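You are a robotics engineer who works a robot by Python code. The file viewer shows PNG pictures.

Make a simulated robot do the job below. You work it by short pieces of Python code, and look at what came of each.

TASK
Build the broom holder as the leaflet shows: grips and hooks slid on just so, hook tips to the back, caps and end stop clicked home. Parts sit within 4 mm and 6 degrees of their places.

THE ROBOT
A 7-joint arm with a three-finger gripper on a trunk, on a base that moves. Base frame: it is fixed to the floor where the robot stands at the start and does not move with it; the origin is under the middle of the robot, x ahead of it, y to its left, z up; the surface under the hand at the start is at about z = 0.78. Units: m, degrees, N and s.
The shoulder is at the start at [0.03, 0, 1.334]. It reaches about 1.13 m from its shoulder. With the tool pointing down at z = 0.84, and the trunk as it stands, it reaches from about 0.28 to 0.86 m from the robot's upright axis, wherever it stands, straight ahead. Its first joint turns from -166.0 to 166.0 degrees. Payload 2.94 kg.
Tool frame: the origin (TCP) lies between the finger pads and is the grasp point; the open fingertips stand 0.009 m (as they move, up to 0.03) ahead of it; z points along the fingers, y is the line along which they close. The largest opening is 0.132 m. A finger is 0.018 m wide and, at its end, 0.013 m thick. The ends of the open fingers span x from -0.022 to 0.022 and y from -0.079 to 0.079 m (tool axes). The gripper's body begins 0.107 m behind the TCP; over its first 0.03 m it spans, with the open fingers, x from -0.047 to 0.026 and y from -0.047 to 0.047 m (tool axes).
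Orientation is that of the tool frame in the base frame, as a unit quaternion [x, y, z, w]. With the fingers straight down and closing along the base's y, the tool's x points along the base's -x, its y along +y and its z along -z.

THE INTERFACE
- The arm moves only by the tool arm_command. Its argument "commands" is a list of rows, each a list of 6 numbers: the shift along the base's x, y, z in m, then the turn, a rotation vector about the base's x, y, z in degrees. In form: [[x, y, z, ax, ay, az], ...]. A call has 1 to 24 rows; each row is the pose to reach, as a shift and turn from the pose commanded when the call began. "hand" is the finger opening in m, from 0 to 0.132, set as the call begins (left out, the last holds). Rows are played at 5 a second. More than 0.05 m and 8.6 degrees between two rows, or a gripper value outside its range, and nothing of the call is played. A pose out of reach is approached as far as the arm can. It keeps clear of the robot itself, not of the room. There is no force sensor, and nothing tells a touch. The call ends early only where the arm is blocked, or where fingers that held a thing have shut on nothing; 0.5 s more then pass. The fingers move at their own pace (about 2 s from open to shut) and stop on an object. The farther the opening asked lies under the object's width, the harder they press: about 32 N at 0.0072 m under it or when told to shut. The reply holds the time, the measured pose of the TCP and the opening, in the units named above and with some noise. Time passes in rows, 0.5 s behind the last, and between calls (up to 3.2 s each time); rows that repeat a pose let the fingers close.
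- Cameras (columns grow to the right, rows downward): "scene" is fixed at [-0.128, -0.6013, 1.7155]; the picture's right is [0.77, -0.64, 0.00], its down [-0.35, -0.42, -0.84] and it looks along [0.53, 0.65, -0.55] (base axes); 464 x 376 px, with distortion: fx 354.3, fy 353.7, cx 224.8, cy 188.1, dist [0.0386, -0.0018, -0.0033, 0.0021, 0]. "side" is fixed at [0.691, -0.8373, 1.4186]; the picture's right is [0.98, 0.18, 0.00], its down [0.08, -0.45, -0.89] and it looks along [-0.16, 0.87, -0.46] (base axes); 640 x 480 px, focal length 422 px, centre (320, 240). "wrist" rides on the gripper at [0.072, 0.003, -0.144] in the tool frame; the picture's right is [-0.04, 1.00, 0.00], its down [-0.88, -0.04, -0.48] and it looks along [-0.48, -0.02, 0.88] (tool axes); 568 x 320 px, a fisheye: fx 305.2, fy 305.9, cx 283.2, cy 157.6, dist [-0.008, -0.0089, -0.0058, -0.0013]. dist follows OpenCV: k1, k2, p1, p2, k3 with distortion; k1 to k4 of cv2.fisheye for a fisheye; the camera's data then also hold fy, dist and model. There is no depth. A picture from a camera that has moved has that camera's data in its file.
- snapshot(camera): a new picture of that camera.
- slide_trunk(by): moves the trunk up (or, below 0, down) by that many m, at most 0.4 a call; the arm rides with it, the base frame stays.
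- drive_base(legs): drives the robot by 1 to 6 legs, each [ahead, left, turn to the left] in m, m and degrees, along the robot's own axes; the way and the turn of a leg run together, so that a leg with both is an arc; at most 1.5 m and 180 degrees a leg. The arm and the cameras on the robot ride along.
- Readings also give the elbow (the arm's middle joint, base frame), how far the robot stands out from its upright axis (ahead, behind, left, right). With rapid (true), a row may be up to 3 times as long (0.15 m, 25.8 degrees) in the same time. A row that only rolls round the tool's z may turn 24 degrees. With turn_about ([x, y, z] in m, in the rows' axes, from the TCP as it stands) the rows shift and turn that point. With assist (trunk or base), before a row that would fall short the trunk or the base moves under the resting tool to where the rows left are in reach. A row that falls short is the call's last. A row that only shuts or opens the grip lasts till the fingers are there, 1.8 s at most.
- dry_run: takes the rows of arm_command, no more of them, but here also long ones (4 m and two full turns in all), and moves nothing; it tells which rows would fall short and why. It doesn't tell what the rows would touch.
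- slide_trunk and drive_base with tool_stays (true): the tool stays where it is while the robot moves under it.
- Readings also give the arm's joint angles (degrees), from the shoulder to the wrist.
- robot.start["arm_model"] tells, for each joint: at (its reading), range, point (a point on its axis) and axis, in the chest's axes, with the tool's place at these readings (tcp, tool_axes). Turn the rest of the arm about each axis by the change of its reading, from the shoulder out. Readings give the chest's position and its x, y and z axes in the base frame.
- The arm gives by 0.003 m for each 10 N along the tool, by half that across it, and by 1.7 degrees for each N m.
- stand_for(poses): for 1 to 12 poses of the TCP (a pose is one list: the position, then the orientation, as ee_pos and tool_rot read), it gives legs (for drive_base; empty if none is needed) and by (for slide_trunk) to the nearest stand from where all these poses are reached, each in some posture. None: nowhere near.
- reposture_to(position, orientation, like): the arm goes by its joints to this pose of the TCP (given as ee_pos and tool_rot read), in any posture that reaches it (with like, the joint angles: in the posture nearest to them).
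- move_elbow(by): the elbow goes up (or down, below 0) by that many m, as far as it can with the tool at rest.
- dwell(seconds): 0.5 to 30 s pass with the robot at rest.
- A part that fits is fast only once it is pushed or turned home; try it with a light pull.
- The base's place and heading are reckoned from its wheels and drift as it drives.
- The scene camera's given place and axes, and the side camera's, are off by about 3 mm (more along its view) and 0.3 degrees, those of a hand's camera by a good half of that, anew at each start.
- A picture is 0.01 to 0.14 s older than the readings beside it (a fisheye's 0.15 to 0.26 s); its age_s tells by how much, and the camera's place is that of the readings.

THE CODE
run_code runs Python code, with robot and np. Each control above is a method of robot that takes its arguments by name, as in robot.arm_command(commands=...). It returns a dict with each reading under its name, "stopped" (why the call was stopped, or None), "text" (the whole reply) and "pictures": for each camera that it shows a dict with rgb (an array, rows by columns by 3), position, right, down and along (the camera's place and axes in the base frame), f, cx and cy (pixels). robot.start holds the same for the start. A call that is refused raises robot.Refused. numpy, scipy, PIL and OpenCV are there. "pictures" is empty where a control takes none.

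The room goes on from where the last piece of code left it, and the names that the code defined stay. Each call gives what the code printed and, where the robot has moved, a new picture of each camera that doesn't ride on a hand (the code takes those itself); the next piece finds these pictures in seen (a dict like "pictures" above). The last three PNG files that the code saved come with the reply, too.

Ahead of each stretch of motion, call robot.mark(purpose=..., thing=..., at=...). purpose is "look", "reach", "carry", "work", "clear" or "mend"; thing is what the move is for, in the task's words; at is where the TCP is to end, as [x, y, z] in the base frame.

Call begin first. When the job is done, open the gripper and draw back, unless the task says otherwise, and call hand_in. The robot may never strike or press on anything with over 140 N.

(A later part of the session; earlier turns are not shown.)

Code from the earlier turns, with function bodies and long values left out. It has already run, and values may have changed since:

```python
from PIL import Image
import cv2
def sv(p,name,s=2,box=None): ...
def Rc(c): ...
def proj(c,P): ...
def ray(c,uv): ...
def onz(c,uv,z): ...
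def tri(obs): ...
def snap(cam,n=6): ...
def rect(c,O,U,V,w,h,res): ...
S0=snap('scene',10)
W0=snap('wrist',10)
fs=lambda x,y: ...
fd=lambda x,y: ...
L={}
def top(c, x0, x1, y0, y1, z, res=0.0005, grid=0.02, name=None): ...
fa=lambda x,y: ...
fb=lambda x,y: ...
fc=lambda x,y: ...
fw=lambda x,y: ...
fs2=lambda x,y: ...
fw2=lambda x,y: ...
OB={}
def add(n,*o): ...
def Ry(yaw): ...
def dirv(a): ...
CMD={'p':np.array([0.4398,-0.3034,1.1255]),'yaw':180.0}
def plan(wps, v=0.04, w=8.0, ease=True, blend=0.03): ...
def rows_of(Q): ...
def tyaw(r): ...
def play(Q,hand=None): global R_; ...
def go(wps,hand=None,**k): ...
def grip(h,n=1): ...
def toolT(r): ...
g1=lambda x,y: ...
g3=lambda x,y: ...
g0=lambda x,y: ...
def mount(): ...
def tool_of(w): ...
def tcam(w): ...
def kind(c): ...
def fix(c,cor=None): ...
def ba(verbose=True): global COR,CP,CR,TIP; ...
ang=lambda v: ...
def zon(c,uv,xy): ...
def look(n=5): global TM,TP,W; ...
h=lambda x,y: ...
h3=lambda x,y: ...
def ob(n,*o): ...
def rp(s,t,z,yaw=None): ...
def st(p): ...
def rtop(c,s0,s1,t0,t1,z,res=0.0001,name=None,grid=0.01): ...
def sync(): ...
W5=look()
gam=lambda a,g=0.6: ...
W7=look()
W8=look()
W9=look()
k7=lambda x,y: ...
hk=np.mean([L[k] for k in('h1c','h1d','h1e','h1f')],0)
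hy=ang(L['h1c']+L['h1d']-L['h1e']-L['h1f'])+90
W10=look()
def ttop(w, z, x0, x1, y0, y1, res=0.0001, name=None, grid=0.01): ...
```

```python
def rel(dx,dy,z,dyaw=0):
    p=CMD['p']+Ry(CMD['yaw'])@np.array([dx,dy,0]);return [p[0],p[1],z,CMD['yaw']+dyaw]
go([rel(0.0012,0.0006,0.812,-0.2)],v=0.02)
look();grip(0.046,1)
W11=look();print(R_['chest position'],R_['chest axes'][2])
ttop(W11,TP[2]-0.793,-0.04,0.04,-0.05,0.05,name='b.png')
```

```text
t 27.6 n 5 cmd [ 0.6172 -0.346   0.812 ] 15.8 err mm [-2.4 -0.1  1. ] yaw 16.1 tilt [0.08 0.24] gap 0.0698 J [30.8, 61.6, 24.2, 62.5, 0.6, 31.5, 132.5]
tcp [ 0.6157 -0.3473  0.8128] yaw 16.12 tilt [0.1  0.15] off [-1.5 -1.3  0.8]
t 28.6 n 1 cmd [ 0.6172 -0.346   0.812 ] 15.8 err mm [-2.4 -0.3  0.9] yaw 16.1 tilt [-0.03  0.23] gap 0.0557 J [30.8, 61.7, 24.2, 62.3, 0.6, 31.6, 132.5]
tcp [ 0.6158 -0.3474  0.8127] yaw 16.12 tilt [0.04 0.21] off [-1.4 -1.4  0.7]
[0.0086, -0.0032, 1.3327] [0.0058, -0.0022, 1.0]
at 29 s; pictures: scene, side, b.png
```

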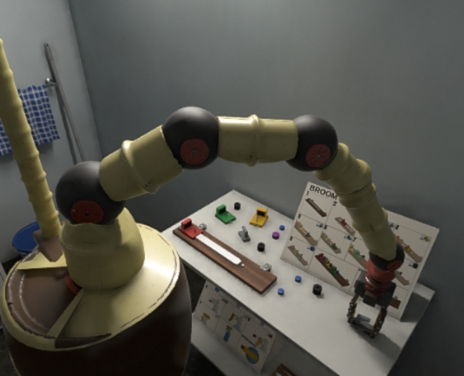

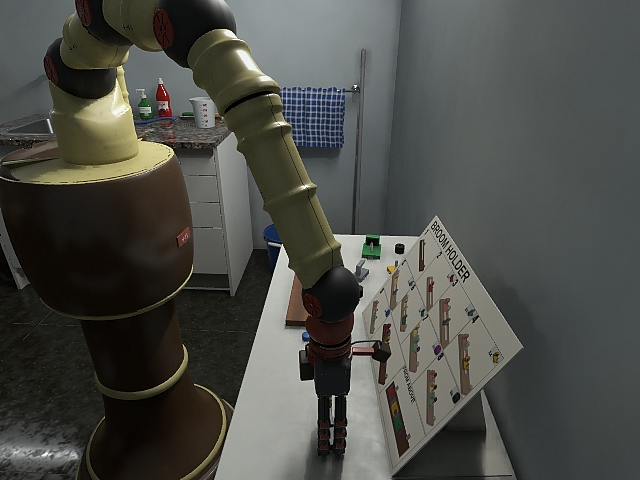

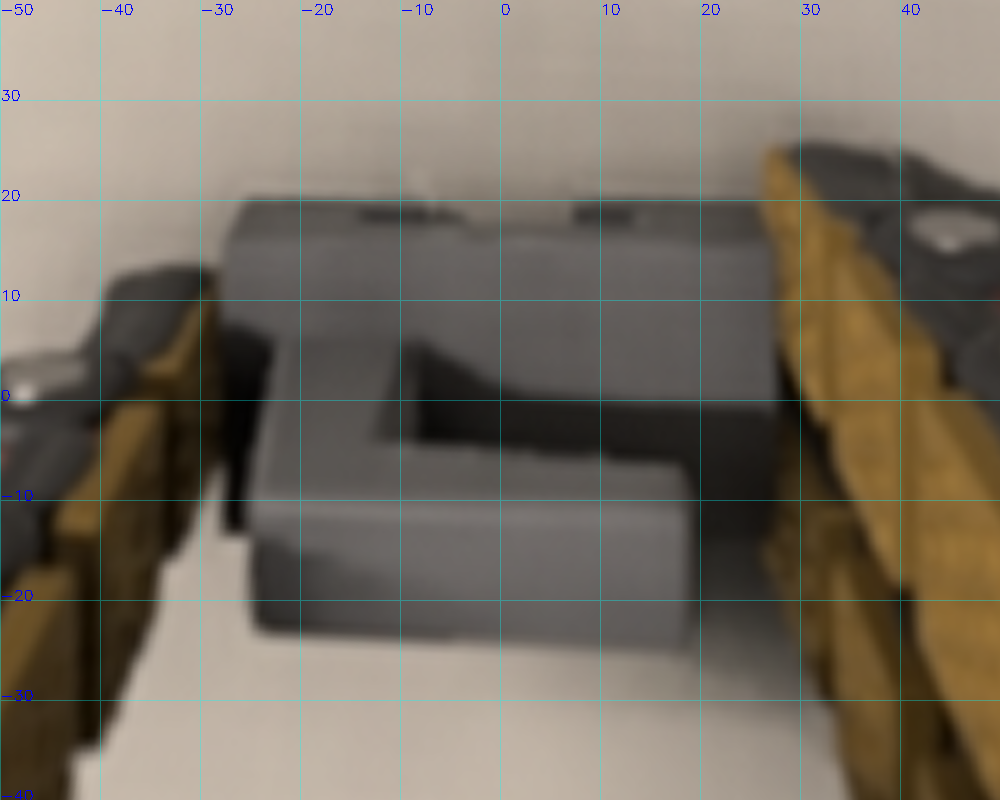

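```python
def chain(*segs):
    # segs: (waypoints, kwargs); planned one after the other, played as one
    keep=dict(p=CMD['p'].copy(),yaw=CMD['yaw']);Q=[]
    for w,k in segs:
        q=plan(w,**k);Q.extend(q);CMD['p']=q[-1][:3].copy();CMD['yaw']=q[-1][3]
    CMD.update(keep);return np.array(Q)
robot.mark(purpose='carry',thing='first hook',at=rp(-0.020,0.0017,0.829)[:3])
Q=chain(([rel(0,0,0.88),rp(-0.020,0.0017,0.885,97.2),rp(-0.020,0.0017,0.846,97.2)],dict(v=0.04)),([rp(-0.020,0.0017,0.8282,97.2)],dict(v=0.007,ease=False)))
play(Q)
W12=look();print(st(TP),R_['chest position'],R_['chest axes'][2]);D=snap('side')
rtop(W12,-0.05,0.05,-0.06,0.06,0.809,res=0.00012,name='c.png');sv(gam(D['rgb']),'b.png',12,(280,265,340,325))
```

```text
t 33.2 n 18 cmd [0.4992 0.0474 0.8282] 97.2 err mm [-0.5 -1.2  1.7] yaw 97.13 tilt [-0.16 -0.01] gap 0.0557 J [-5.4, 38.8, 41.6, 91.7, 0.9, 7.9, 87.3]
tcp [0.4978 0.0463 0.8306] yaw 97.01 tilt [-0.23  0.03] off [-1.5 -1.1  2.4]
[-2.08856077e-02  1.14862313e-04  8.30560161e-01] [0.0064, 0.0026, 1.3324] [0.005, 0.0013, 1.0]
at 33 s; pictures: scene, side, c.png, b.png
```

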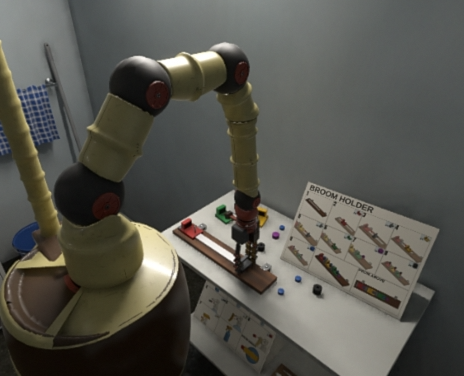

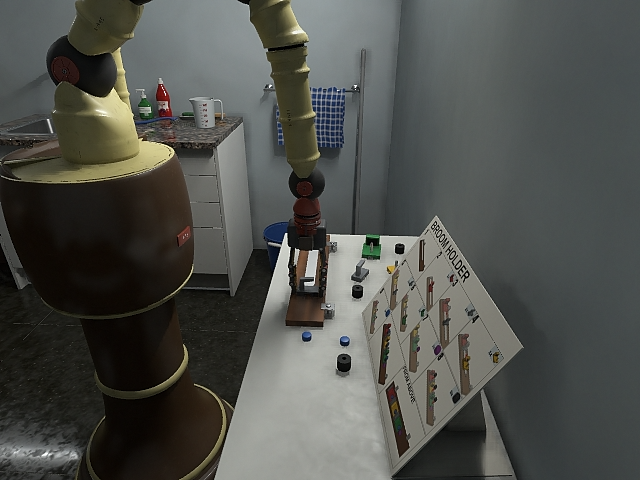

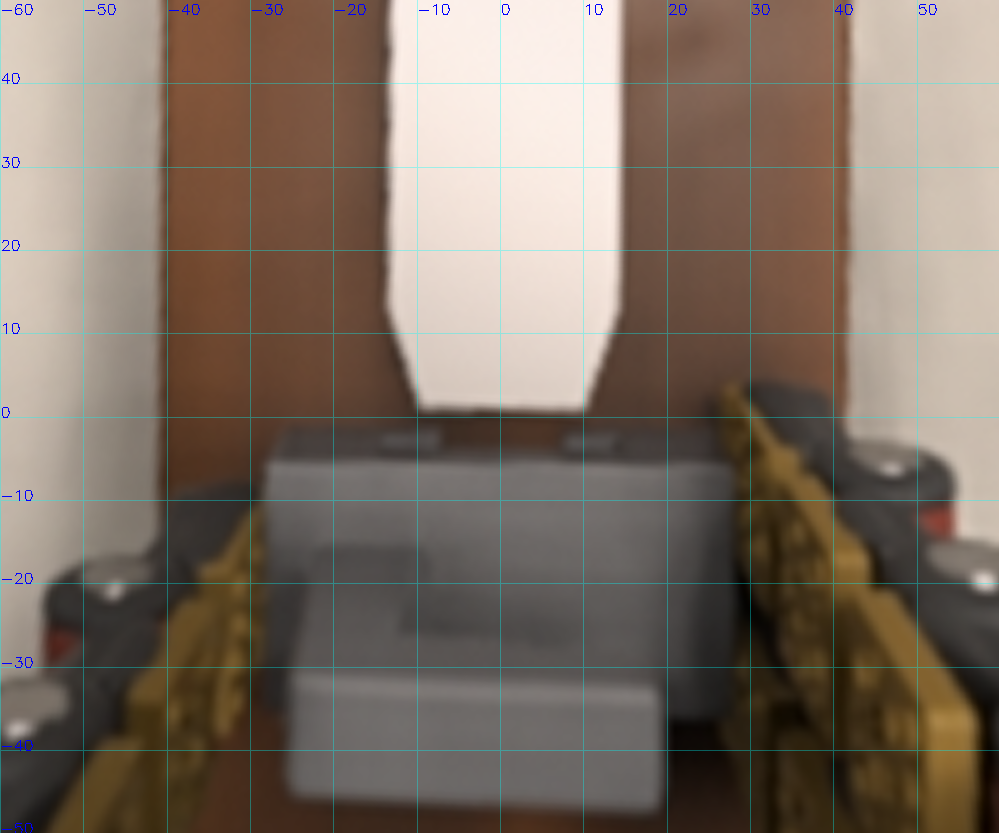

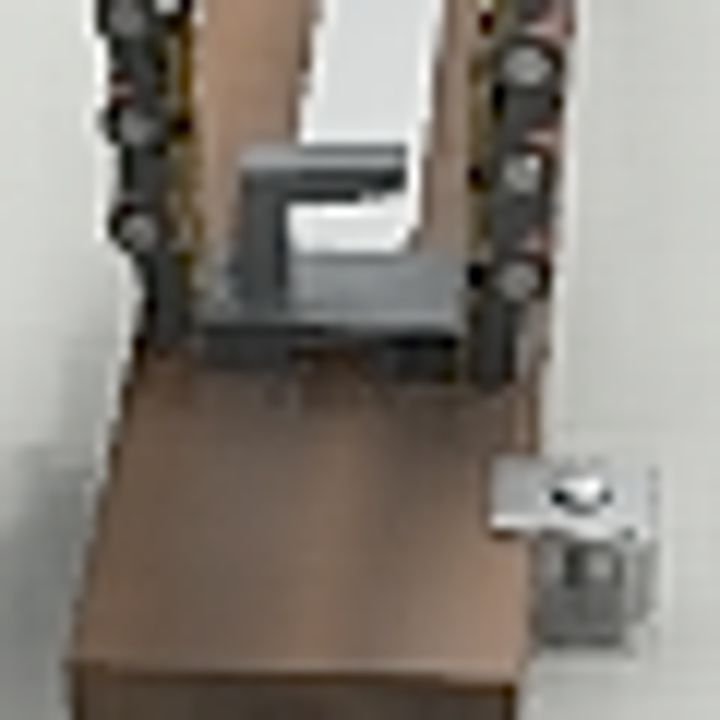

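```python
robot.mark(purpose='work',thing='first hook',at=rp(0.202,0.003,0.83)[:3])
play([rp(s,0.002,0.8282,97.2) for s in(-0.016,-0.011,-0.006)])
look(2);lag=-0.006-(st(TP)[0]+st(R_['ee_pos'])[0])/2;print('lag',lag,R_['chest position'])
if lag<0.0035:
    go([rp(0.191,0.004,0.8285,97.1)],v=0.022)
W13=look();print(st(TP),R_['chest position'],R_['chest axes'][2])
rtop(W13,0.16,0.26,-0.06,0.06,0.809,res=0.0001,name='c.png')
```

```text
t 34.2 n 3 cmd [0.4978 0.0613 0.8282] 97.2 err mm [-1.6 -1.9  1.2] yaw 97.22 tilt [-0.16 -0.01] gap 0.0557 J [-7.2, 39.7, 39.9, 92.8, 0.3, 7.5, 89.7]
tcp [0.4963 0.0602 0.8298] yaw 97.11 tilt [-0.26  0.07] off [-1.5 -1.1  1.6]
lag 0.001294063366462434 [0.0062, 0.0027, 1.3324]
t 36.7 n 11 cmd [0.4745 0.2569 0.8285] 97.1 err mm [-1.5 -1.2  2.7] yaw 97.22 tilt [-0.25  0.07] gap 0.0557 J [-29.9, 42.5, 37.5, 87.9, 0.6, 12.1, 112.1]
tcp [0.4712 0.2563 0.8285] yaw 97.17 tilt [-0.27  0.04] off [-3.3 -0.6  0. ]
[1.90827115e-01 6.23608000e-04 8.28545418e-01] [0.0064, 0.0035, 1.334] [0.0045, 0.0033, 1.0]
at 37 s; pictures: scene, side, c.png
```

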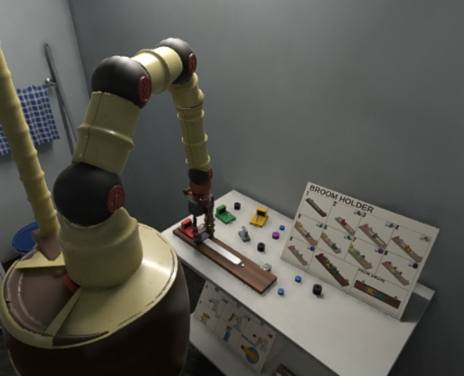

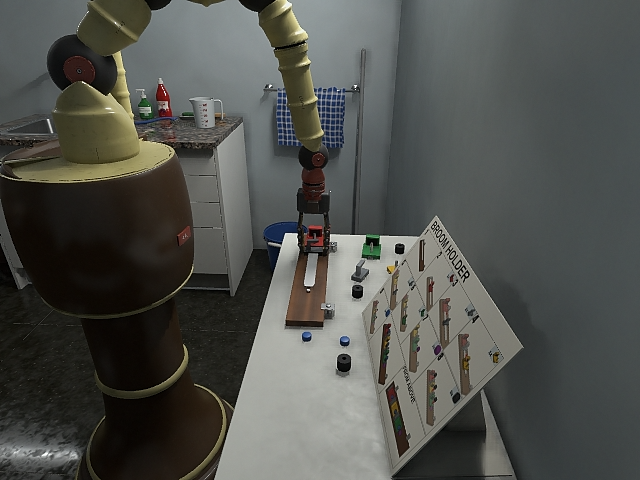

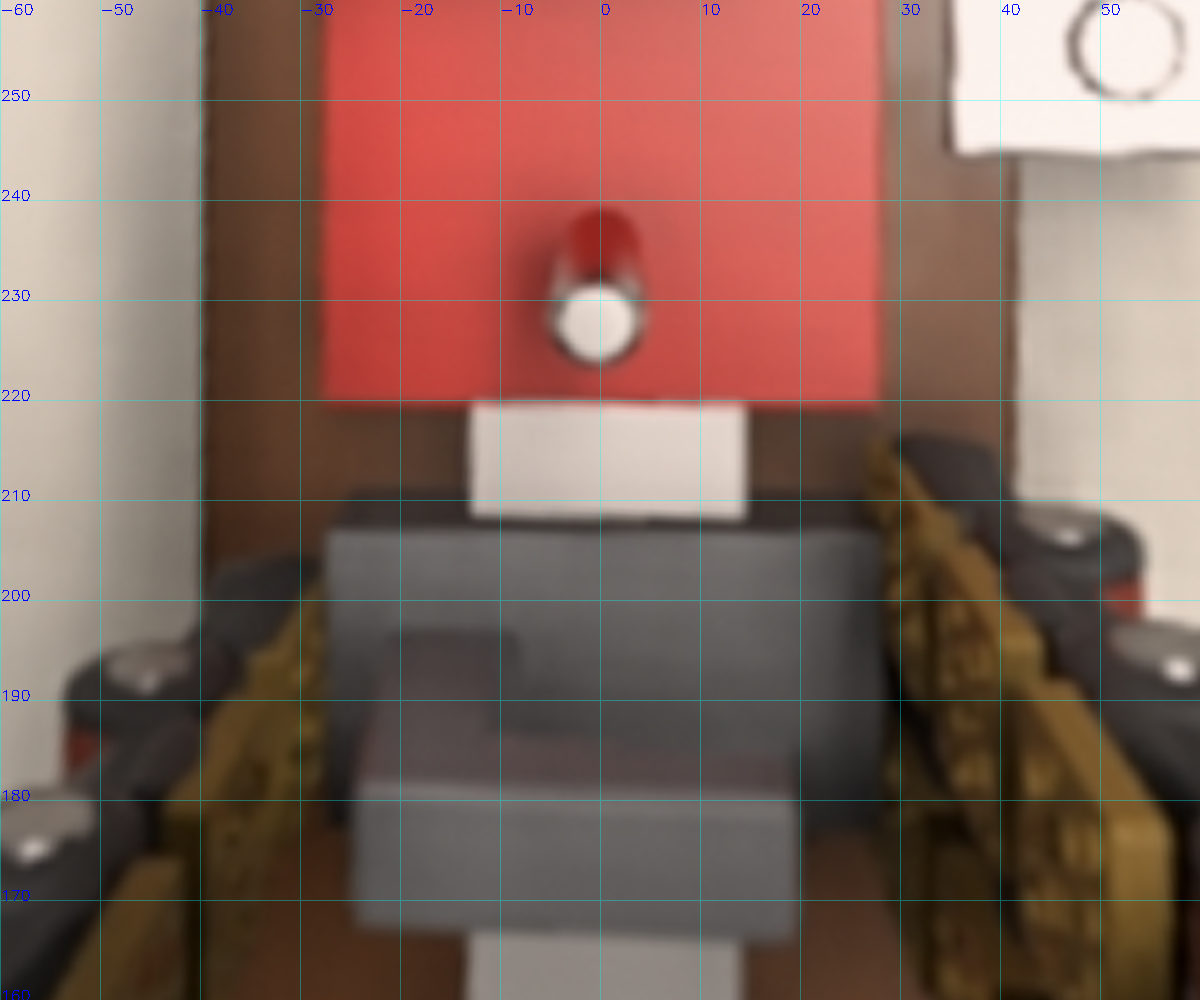

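```python
play([rp(0.194,0.0053,0.8285,96.9),rp(0.198,0.0053,0.8285,96.9),rp(0.202,0.0053,0.8285,96.9),rp(0.2045,0.005,0.8285,96.9)])
W14=look();print(st(TP),R_['chest position'],R_['chest axes'][2])
rtop(W14,0.17,0.27,-0.06,0.06,0.809,res=0.0001,name='c.png')
```

```text
t 37.6 n 4 cmd [0.4738 0.2705 0.8285] 96.9 err mm [-1.4 -5.7  2.8] yaw 97.13 tilt [-0.3  -0.34] gap 0.0557 J [-31.3, 43.0, 37.1, 87.2, -1.0, 12.9, 115.1]
tcp [0.4719 0.2657 0.8303] yaw 96.93 tilt [-0.19 -0.31] off [-1.9 -4.7  1.8]
[0.20006017 0.0025088  0.83029984] [0.0057, 0.0021, 1.333] [0.005, 0.0016, 1.0]
at 38 s; pictures: scene, side, c.png
```

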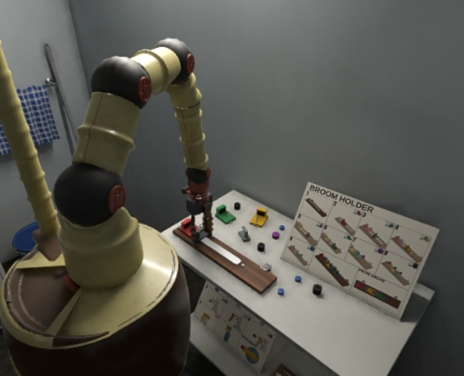

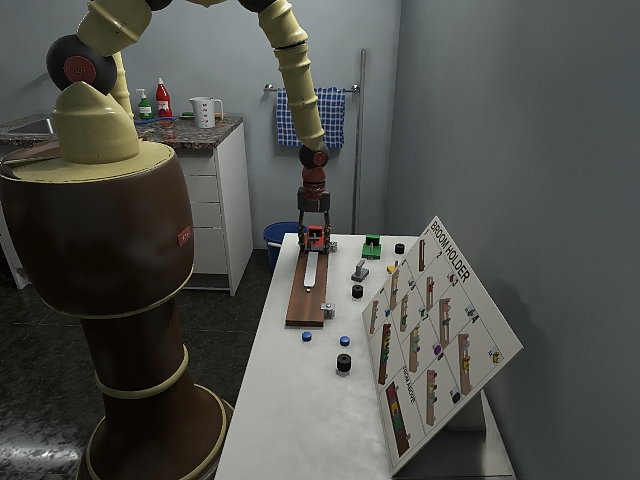

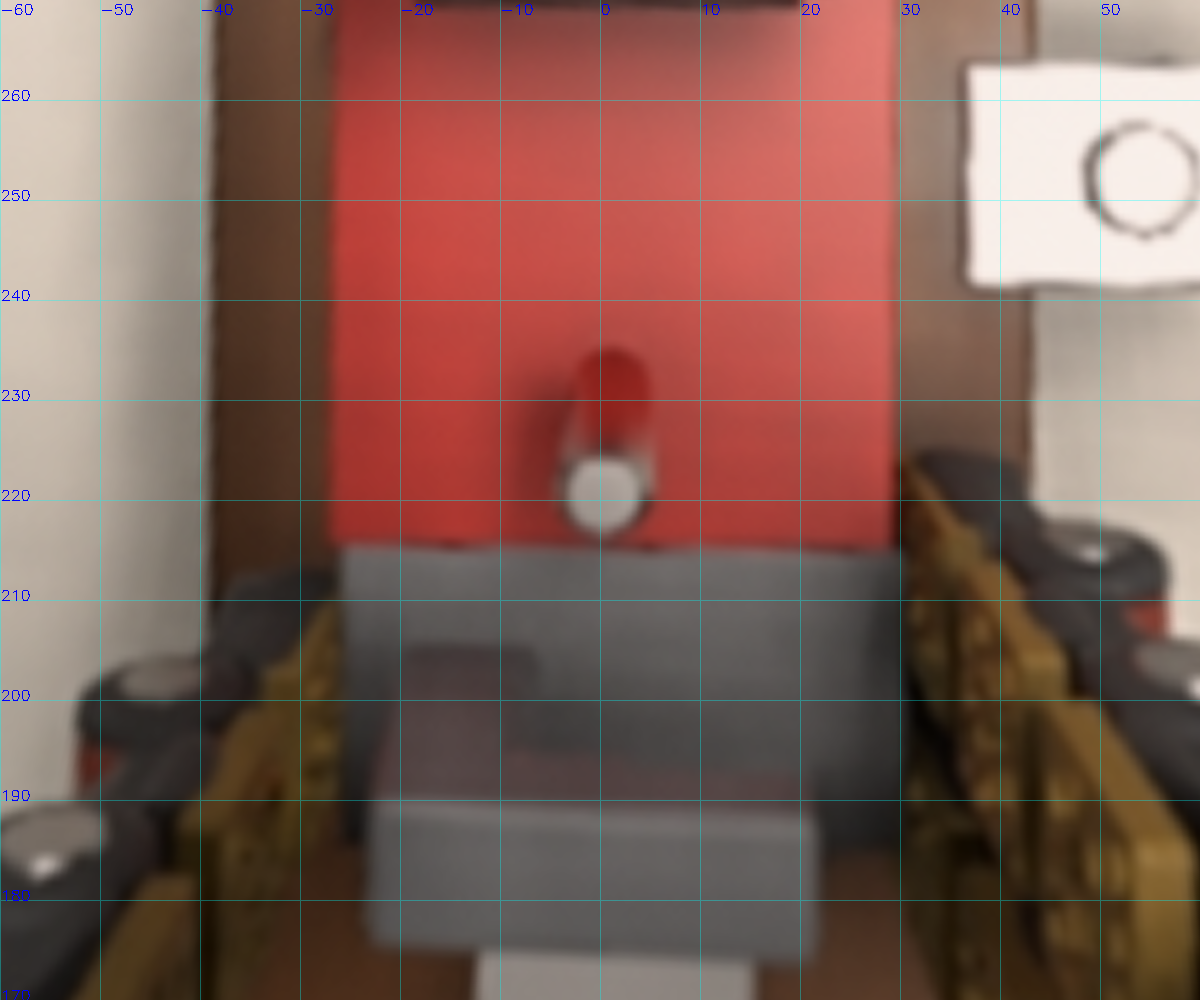

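```python
for w,pts in((W7,[k7(575,1052),k7(527,1291),k7(858,912)]),(W8,[g0(1253,567),g0(1235,655),g0(1374,516)]),(S0,[fa(676,290),fa(772,324),fa(727,228)])):
    A,B,C=[onz(fix(w),p,.7925) for p in pts];print(A.round(4),B.round(4),C.round(4),ang(C-A),ang(A-B)-90,((B+C)/2).round(4))
for y in(23,25,26,27,28):
    q=np.array([0.738,0.219,0.813,y]);Q=[np.r_[CMD['p'],CMD['yaw']]*.5+q*.5,q]
    print(y,robot.dry_run(commands=rows_of(Q))['text'])
top(fix(W7),0.56,0.82,0.06,0.40,0.7925,res=0.0003,name='a.png');top(fix(W13),0.56,0.82,0.06,0.40,0.7925,res=0.0003,name='b.png')
```

```text
[0.693  0.2297 0.7925] [0.7145 0.1787 0.7925] [0.7613 0.2591 0.7925] 23.31559804048129 22.768962897793088 [0.7379 0.2189 0.7925]
[0.6902 0.233  0.7925] [0.7144 0.1794 0.7925] [0.7622 0.2574 0.7925] 18.776046838228854 24.330428804831385 [0.7383 0.2184 0.7925]
[0.6954 0.2295 0.7925] [0.7143 0.1776 0.7925] [0.7532 0.2514 0.7925] 20.716259900218148 19.932944452637557 [0.7337 0.2145 0.7925]
23 every row is in reach
25 every row is in reach
26 every row is in reach
27 every row is in reach
28 every row is in reach
at 38 s; pictures: scene, side, a.png, b.png
```

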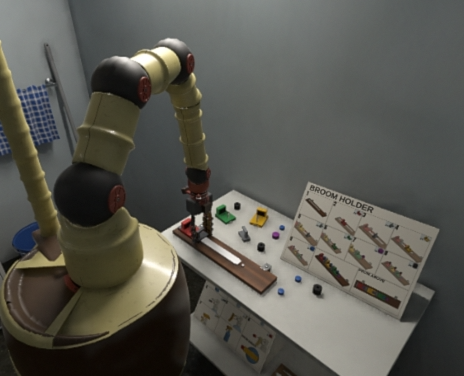

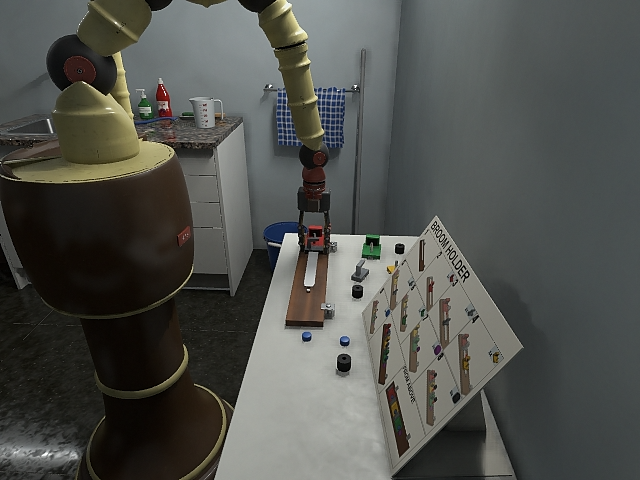

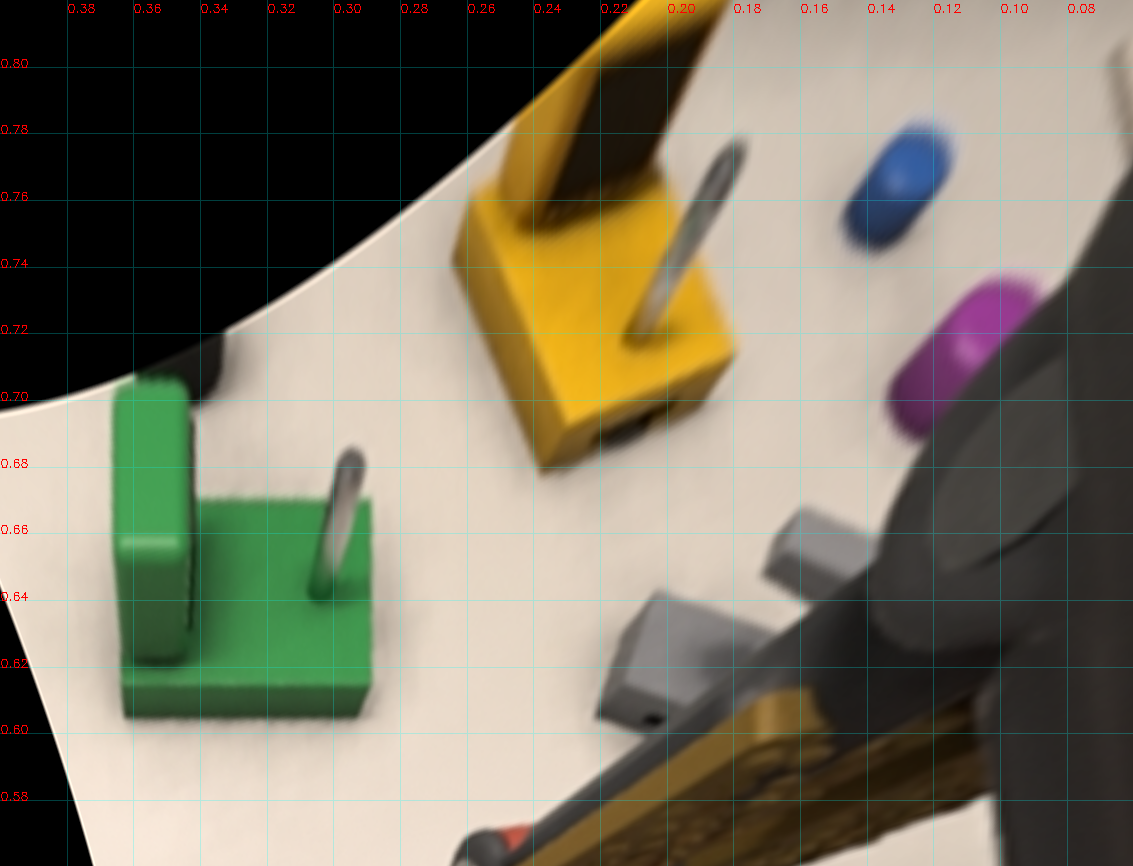

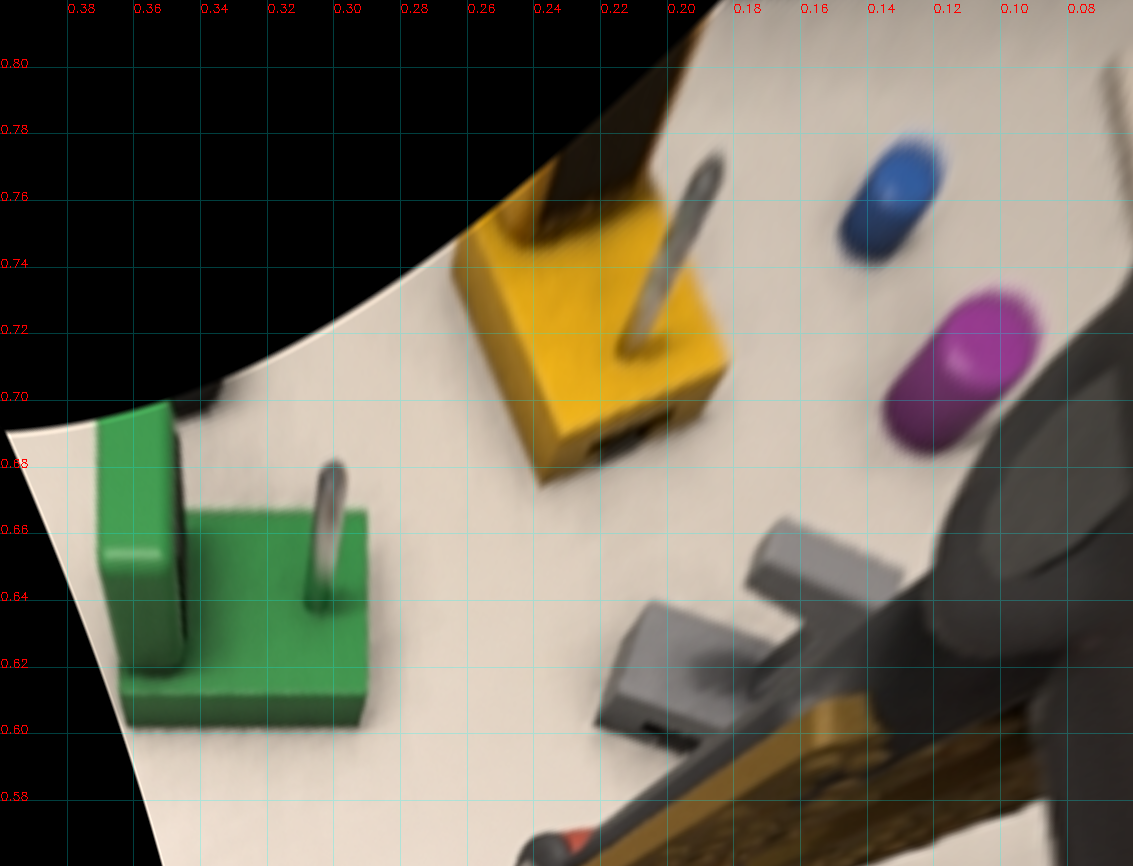

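```python
print(onz(fix(W0),g0(470,367),0),onz(fix(W0),g0(345,378),0),onz(fix(W0),g0(495,362),0))
print(onz(fix(S0),fa(548,36),.779),onz(fix(S0),fs(1100,525),.779))
print(onz(fix(W10),(990/2,5/2),0),onz(fix(W10),(935/2,265/2),0))
```

```text
[ 0.97157593 -0.78472418  0.        ] [ 0.98094488 -1.06449489  0.        ] [ 0.96375566 -0.73228358  0.        ]
[0.81593281 0.47111633 0.779     ] [ 0.92529557 -0.42093341  0.779     ]
[ 0.98690348 -1.0735858   0.        ] [ 0.44592243 -1.16456315  0.        ]
at 38 s; pictures: none, as the robot has not moved
```

```python
robot.mark(purpose='clear',thing='first hook',at=rp(0.202,0.003,0.89)[:3])
play([rp(0.2025,0.004,0.8295,97.0)],hand=0.070)
robot.mark(purpose='reach',thing='yellow grip',at=[0.738,0.219,0.813])
go([rp(0.2025,0.004,0.905,97.0),[0.735,0.219,0.905,203],[0.738,0.219,0.865,203]],v=0.04,w=8.4,blend=0.02)
W15=look();print(R_['chest position'],R_['chest axes'][2])
sv(W15,'a.png',2.5);ttop(W15,TP[2]-0.793,-0.05,0.05,-0.05,0.05,name='b.png')
```

```text
t 38.6 n 1 cmd [0.4731 0.2683 0.8295] 97.0 err mm [-3.9 -1.5  0.2] yaw 97.13 tilt [ 0.09 -0.08] gap 0.0702 J [-31.2, 42.7, 37.3, 87.5, -0.2, 12.1, 114.3]
t 42.4 n 17 cmd [0.738 0.219 0.865] 203.0 err mm [-2.  -1.3  0.5] yaw 202.96 tilt [-0.11 -0.02] gap 0.0702 J [-17.1, 63.3, 19.4, 55.8, 0.2, 41.2, -6.1]
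tcp [0.7362 0.2199 0.8653] yaw -157.04 tilt [-0.18  0.1 ] off [-1.8  0.9  0.3]
[0.0087, 0.0042, 1.3335] [0.0066, 0.0029, 1.0]
at 42 s; pictures: scene, side, a.png, b.png
```

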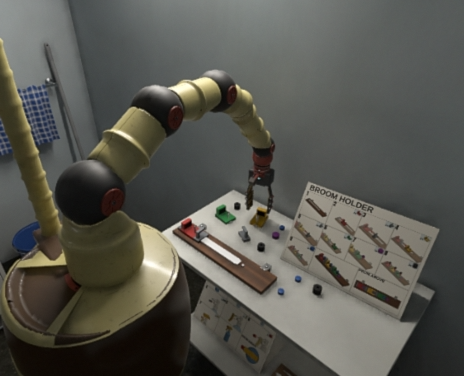

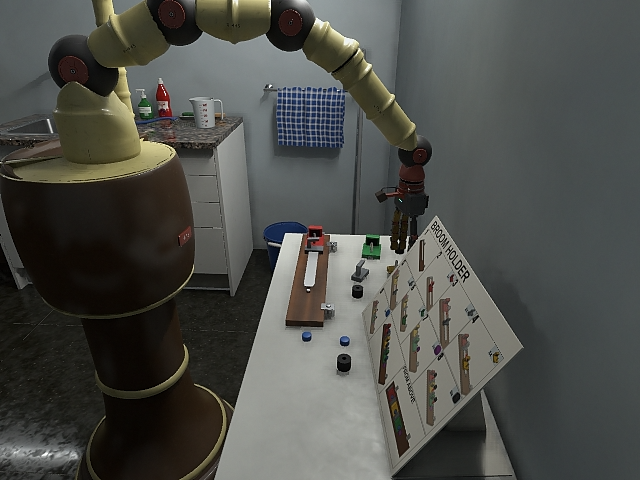

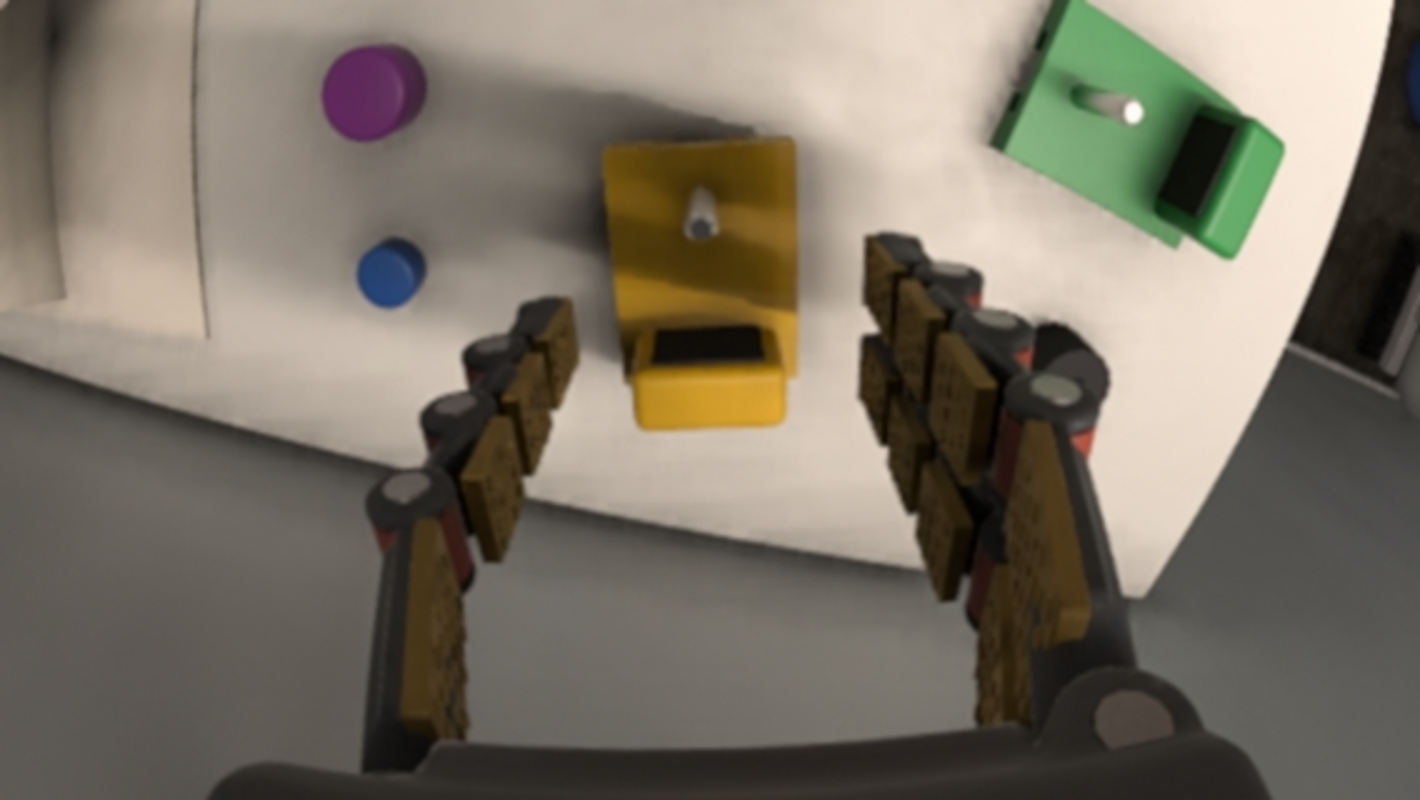

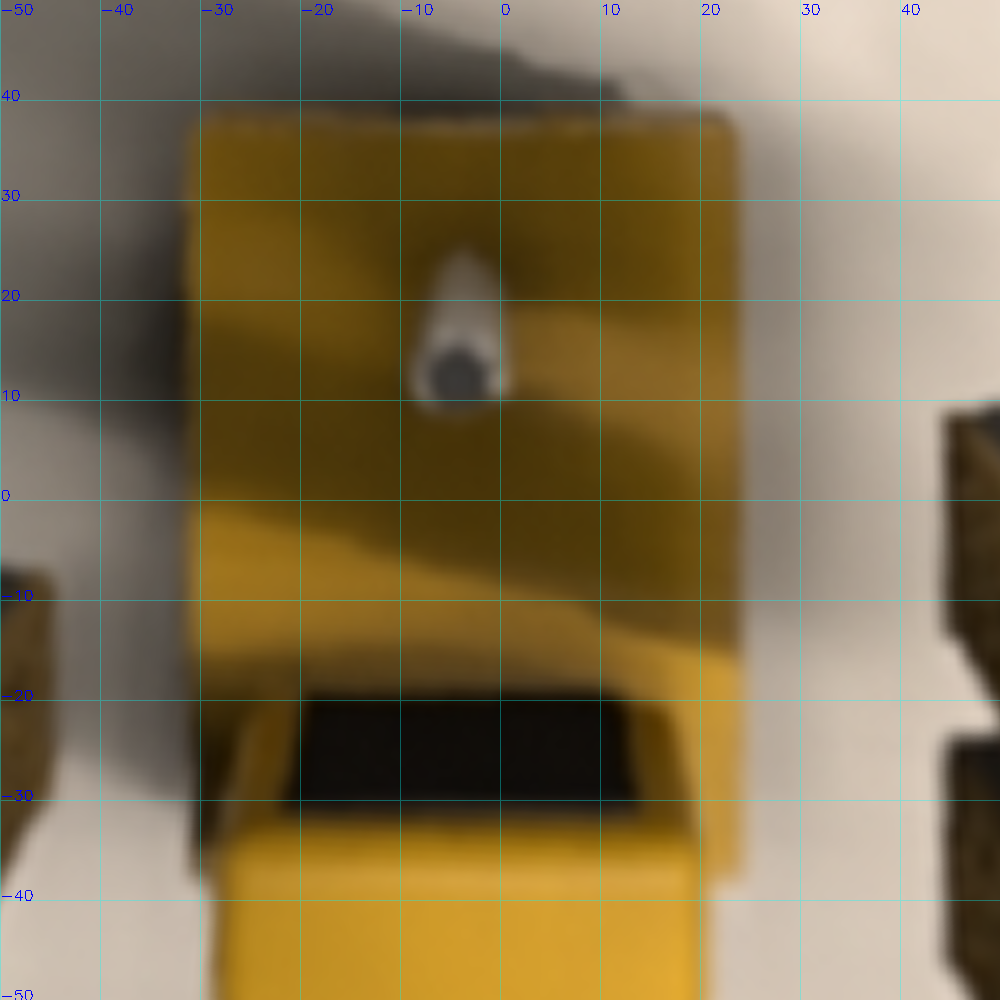

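```python
go([rel(-0.0005,-0.0034,0.813,0.4)],v=0.02)
grip(0.046,1)
W16=look();print(R_['chest position'],R_['chest axes'][2])
ttop(W16,TP[2]-0.793,-0.05,0.05,-0.05,0.05,name='b.png')
ttop(W5,0.8138-0.793,-0.05,0.05,-0.05,0.05,name='c.png')
```

```text
t 43.8 n 5 cmd [0.7398 0.2161 0.813 ] 203.4 err mm [-1.9 -1.4  1.5] yaw 203.43 tilt [-0.02  0.11] gap 0.0702 J [-16.8, 69.6, 18.8, 51.3, 0.1, 40.0, -6.7]
t 44.7 n 1 cmd [0.7398 0.2161 0.813 ] 203.4 err mm [-2.2 -1.3  1.2] yaw 203.43 tilt [-0.11 -0.02] gap 0.0552 J [-16.8, 69.7, 18.7, 51.3, 0.1, 40.1, -6.7]
tcp [0.7389 0.2162 0.8141] yaw -156.49 tilt [-0.25 -0.03] off [-0.9  0.2  1.1]
[0.0088, 0.0041, 1.3335] [0.0067, 0.0028, 1.0]
at 45 s; pictures: scene, side, b.png, c.png
```

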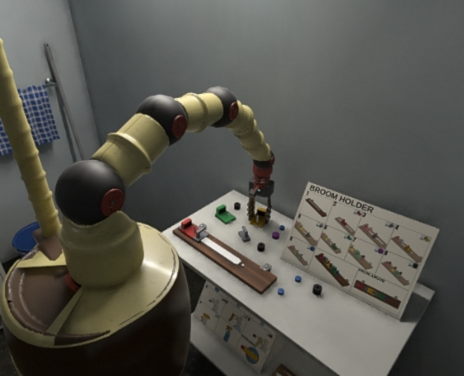

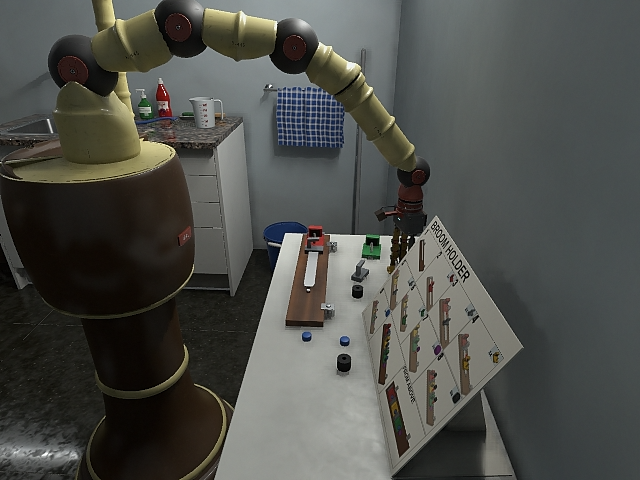

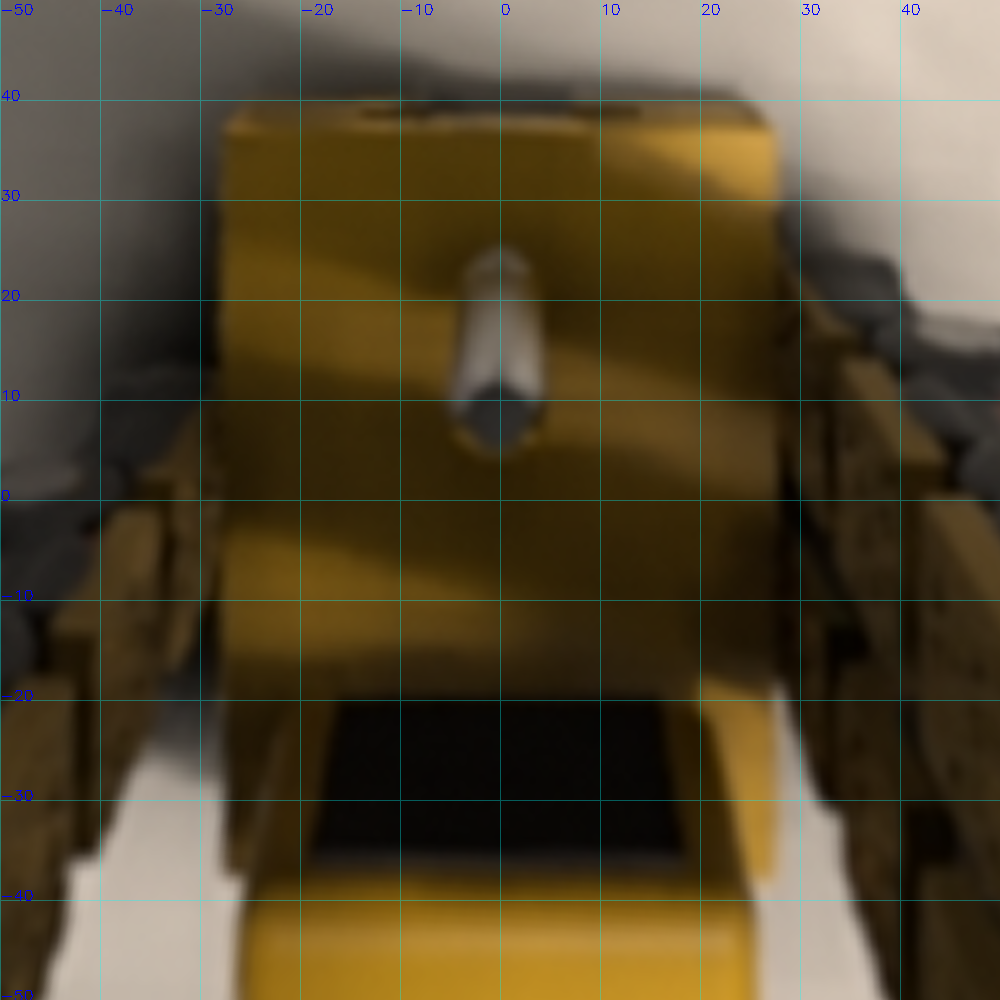

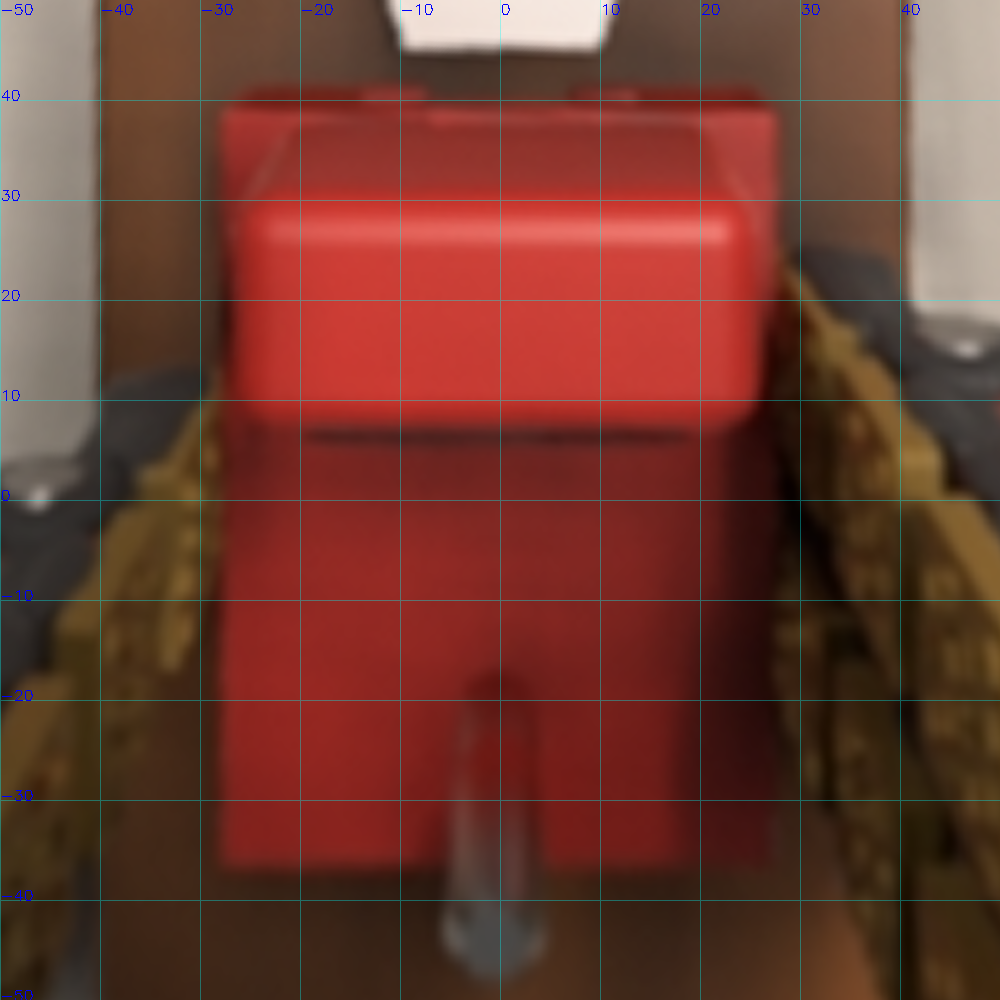

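```python
robot.mark(purpose='carry',thing='yellow grip',at=rp(-0.041,0.002,0.83)[:3])
Q=chain(([rel(0,0,0.895),rp(-0.041,0.002,0.895,277.2),rp(-0.041,0.002,0.848,277.2)],dict(v=0.04)),([rp(-0.041,0.002,0.829,277.2)],dict(v=0.007,ease=False)))
play(Q)
W17=look();print(st(TP),R_['chest position'],R_['chest axes'][2]);D=snap('side')
rtop(W17,-0.10,0.05,-0.06,0.06,0.809,res=0.00014,name='c.png');sv(gam(D['rgb']),'b.png',12,(280,265,340,325));sv(W17,'a.png',2.5)
```

```text
t 48.7 n 17 cmd [0.5022 0.0266 0.829 ] 277.2 err mm [-0.8 -1.   3.9] yaw 277.38 tilt [0.08 0.09] gap 0.0552 J [-2.9, 39.3, 40.3, 92.5, 0.9, 7.7, -95.3]
tcp [0.5021 0.0258 0.832 ] yaw -82.81 tilt [-0.09  0.01] off [-0.2 -0.8  3. ]
[-0.04177301  0.0017351   0.83195023] [0.0056, 0.001, 1.3331] [0.0044, 0.0011, 1.0]
at 49 s; pictures: scene, side, c.png, b.png, a.png
```

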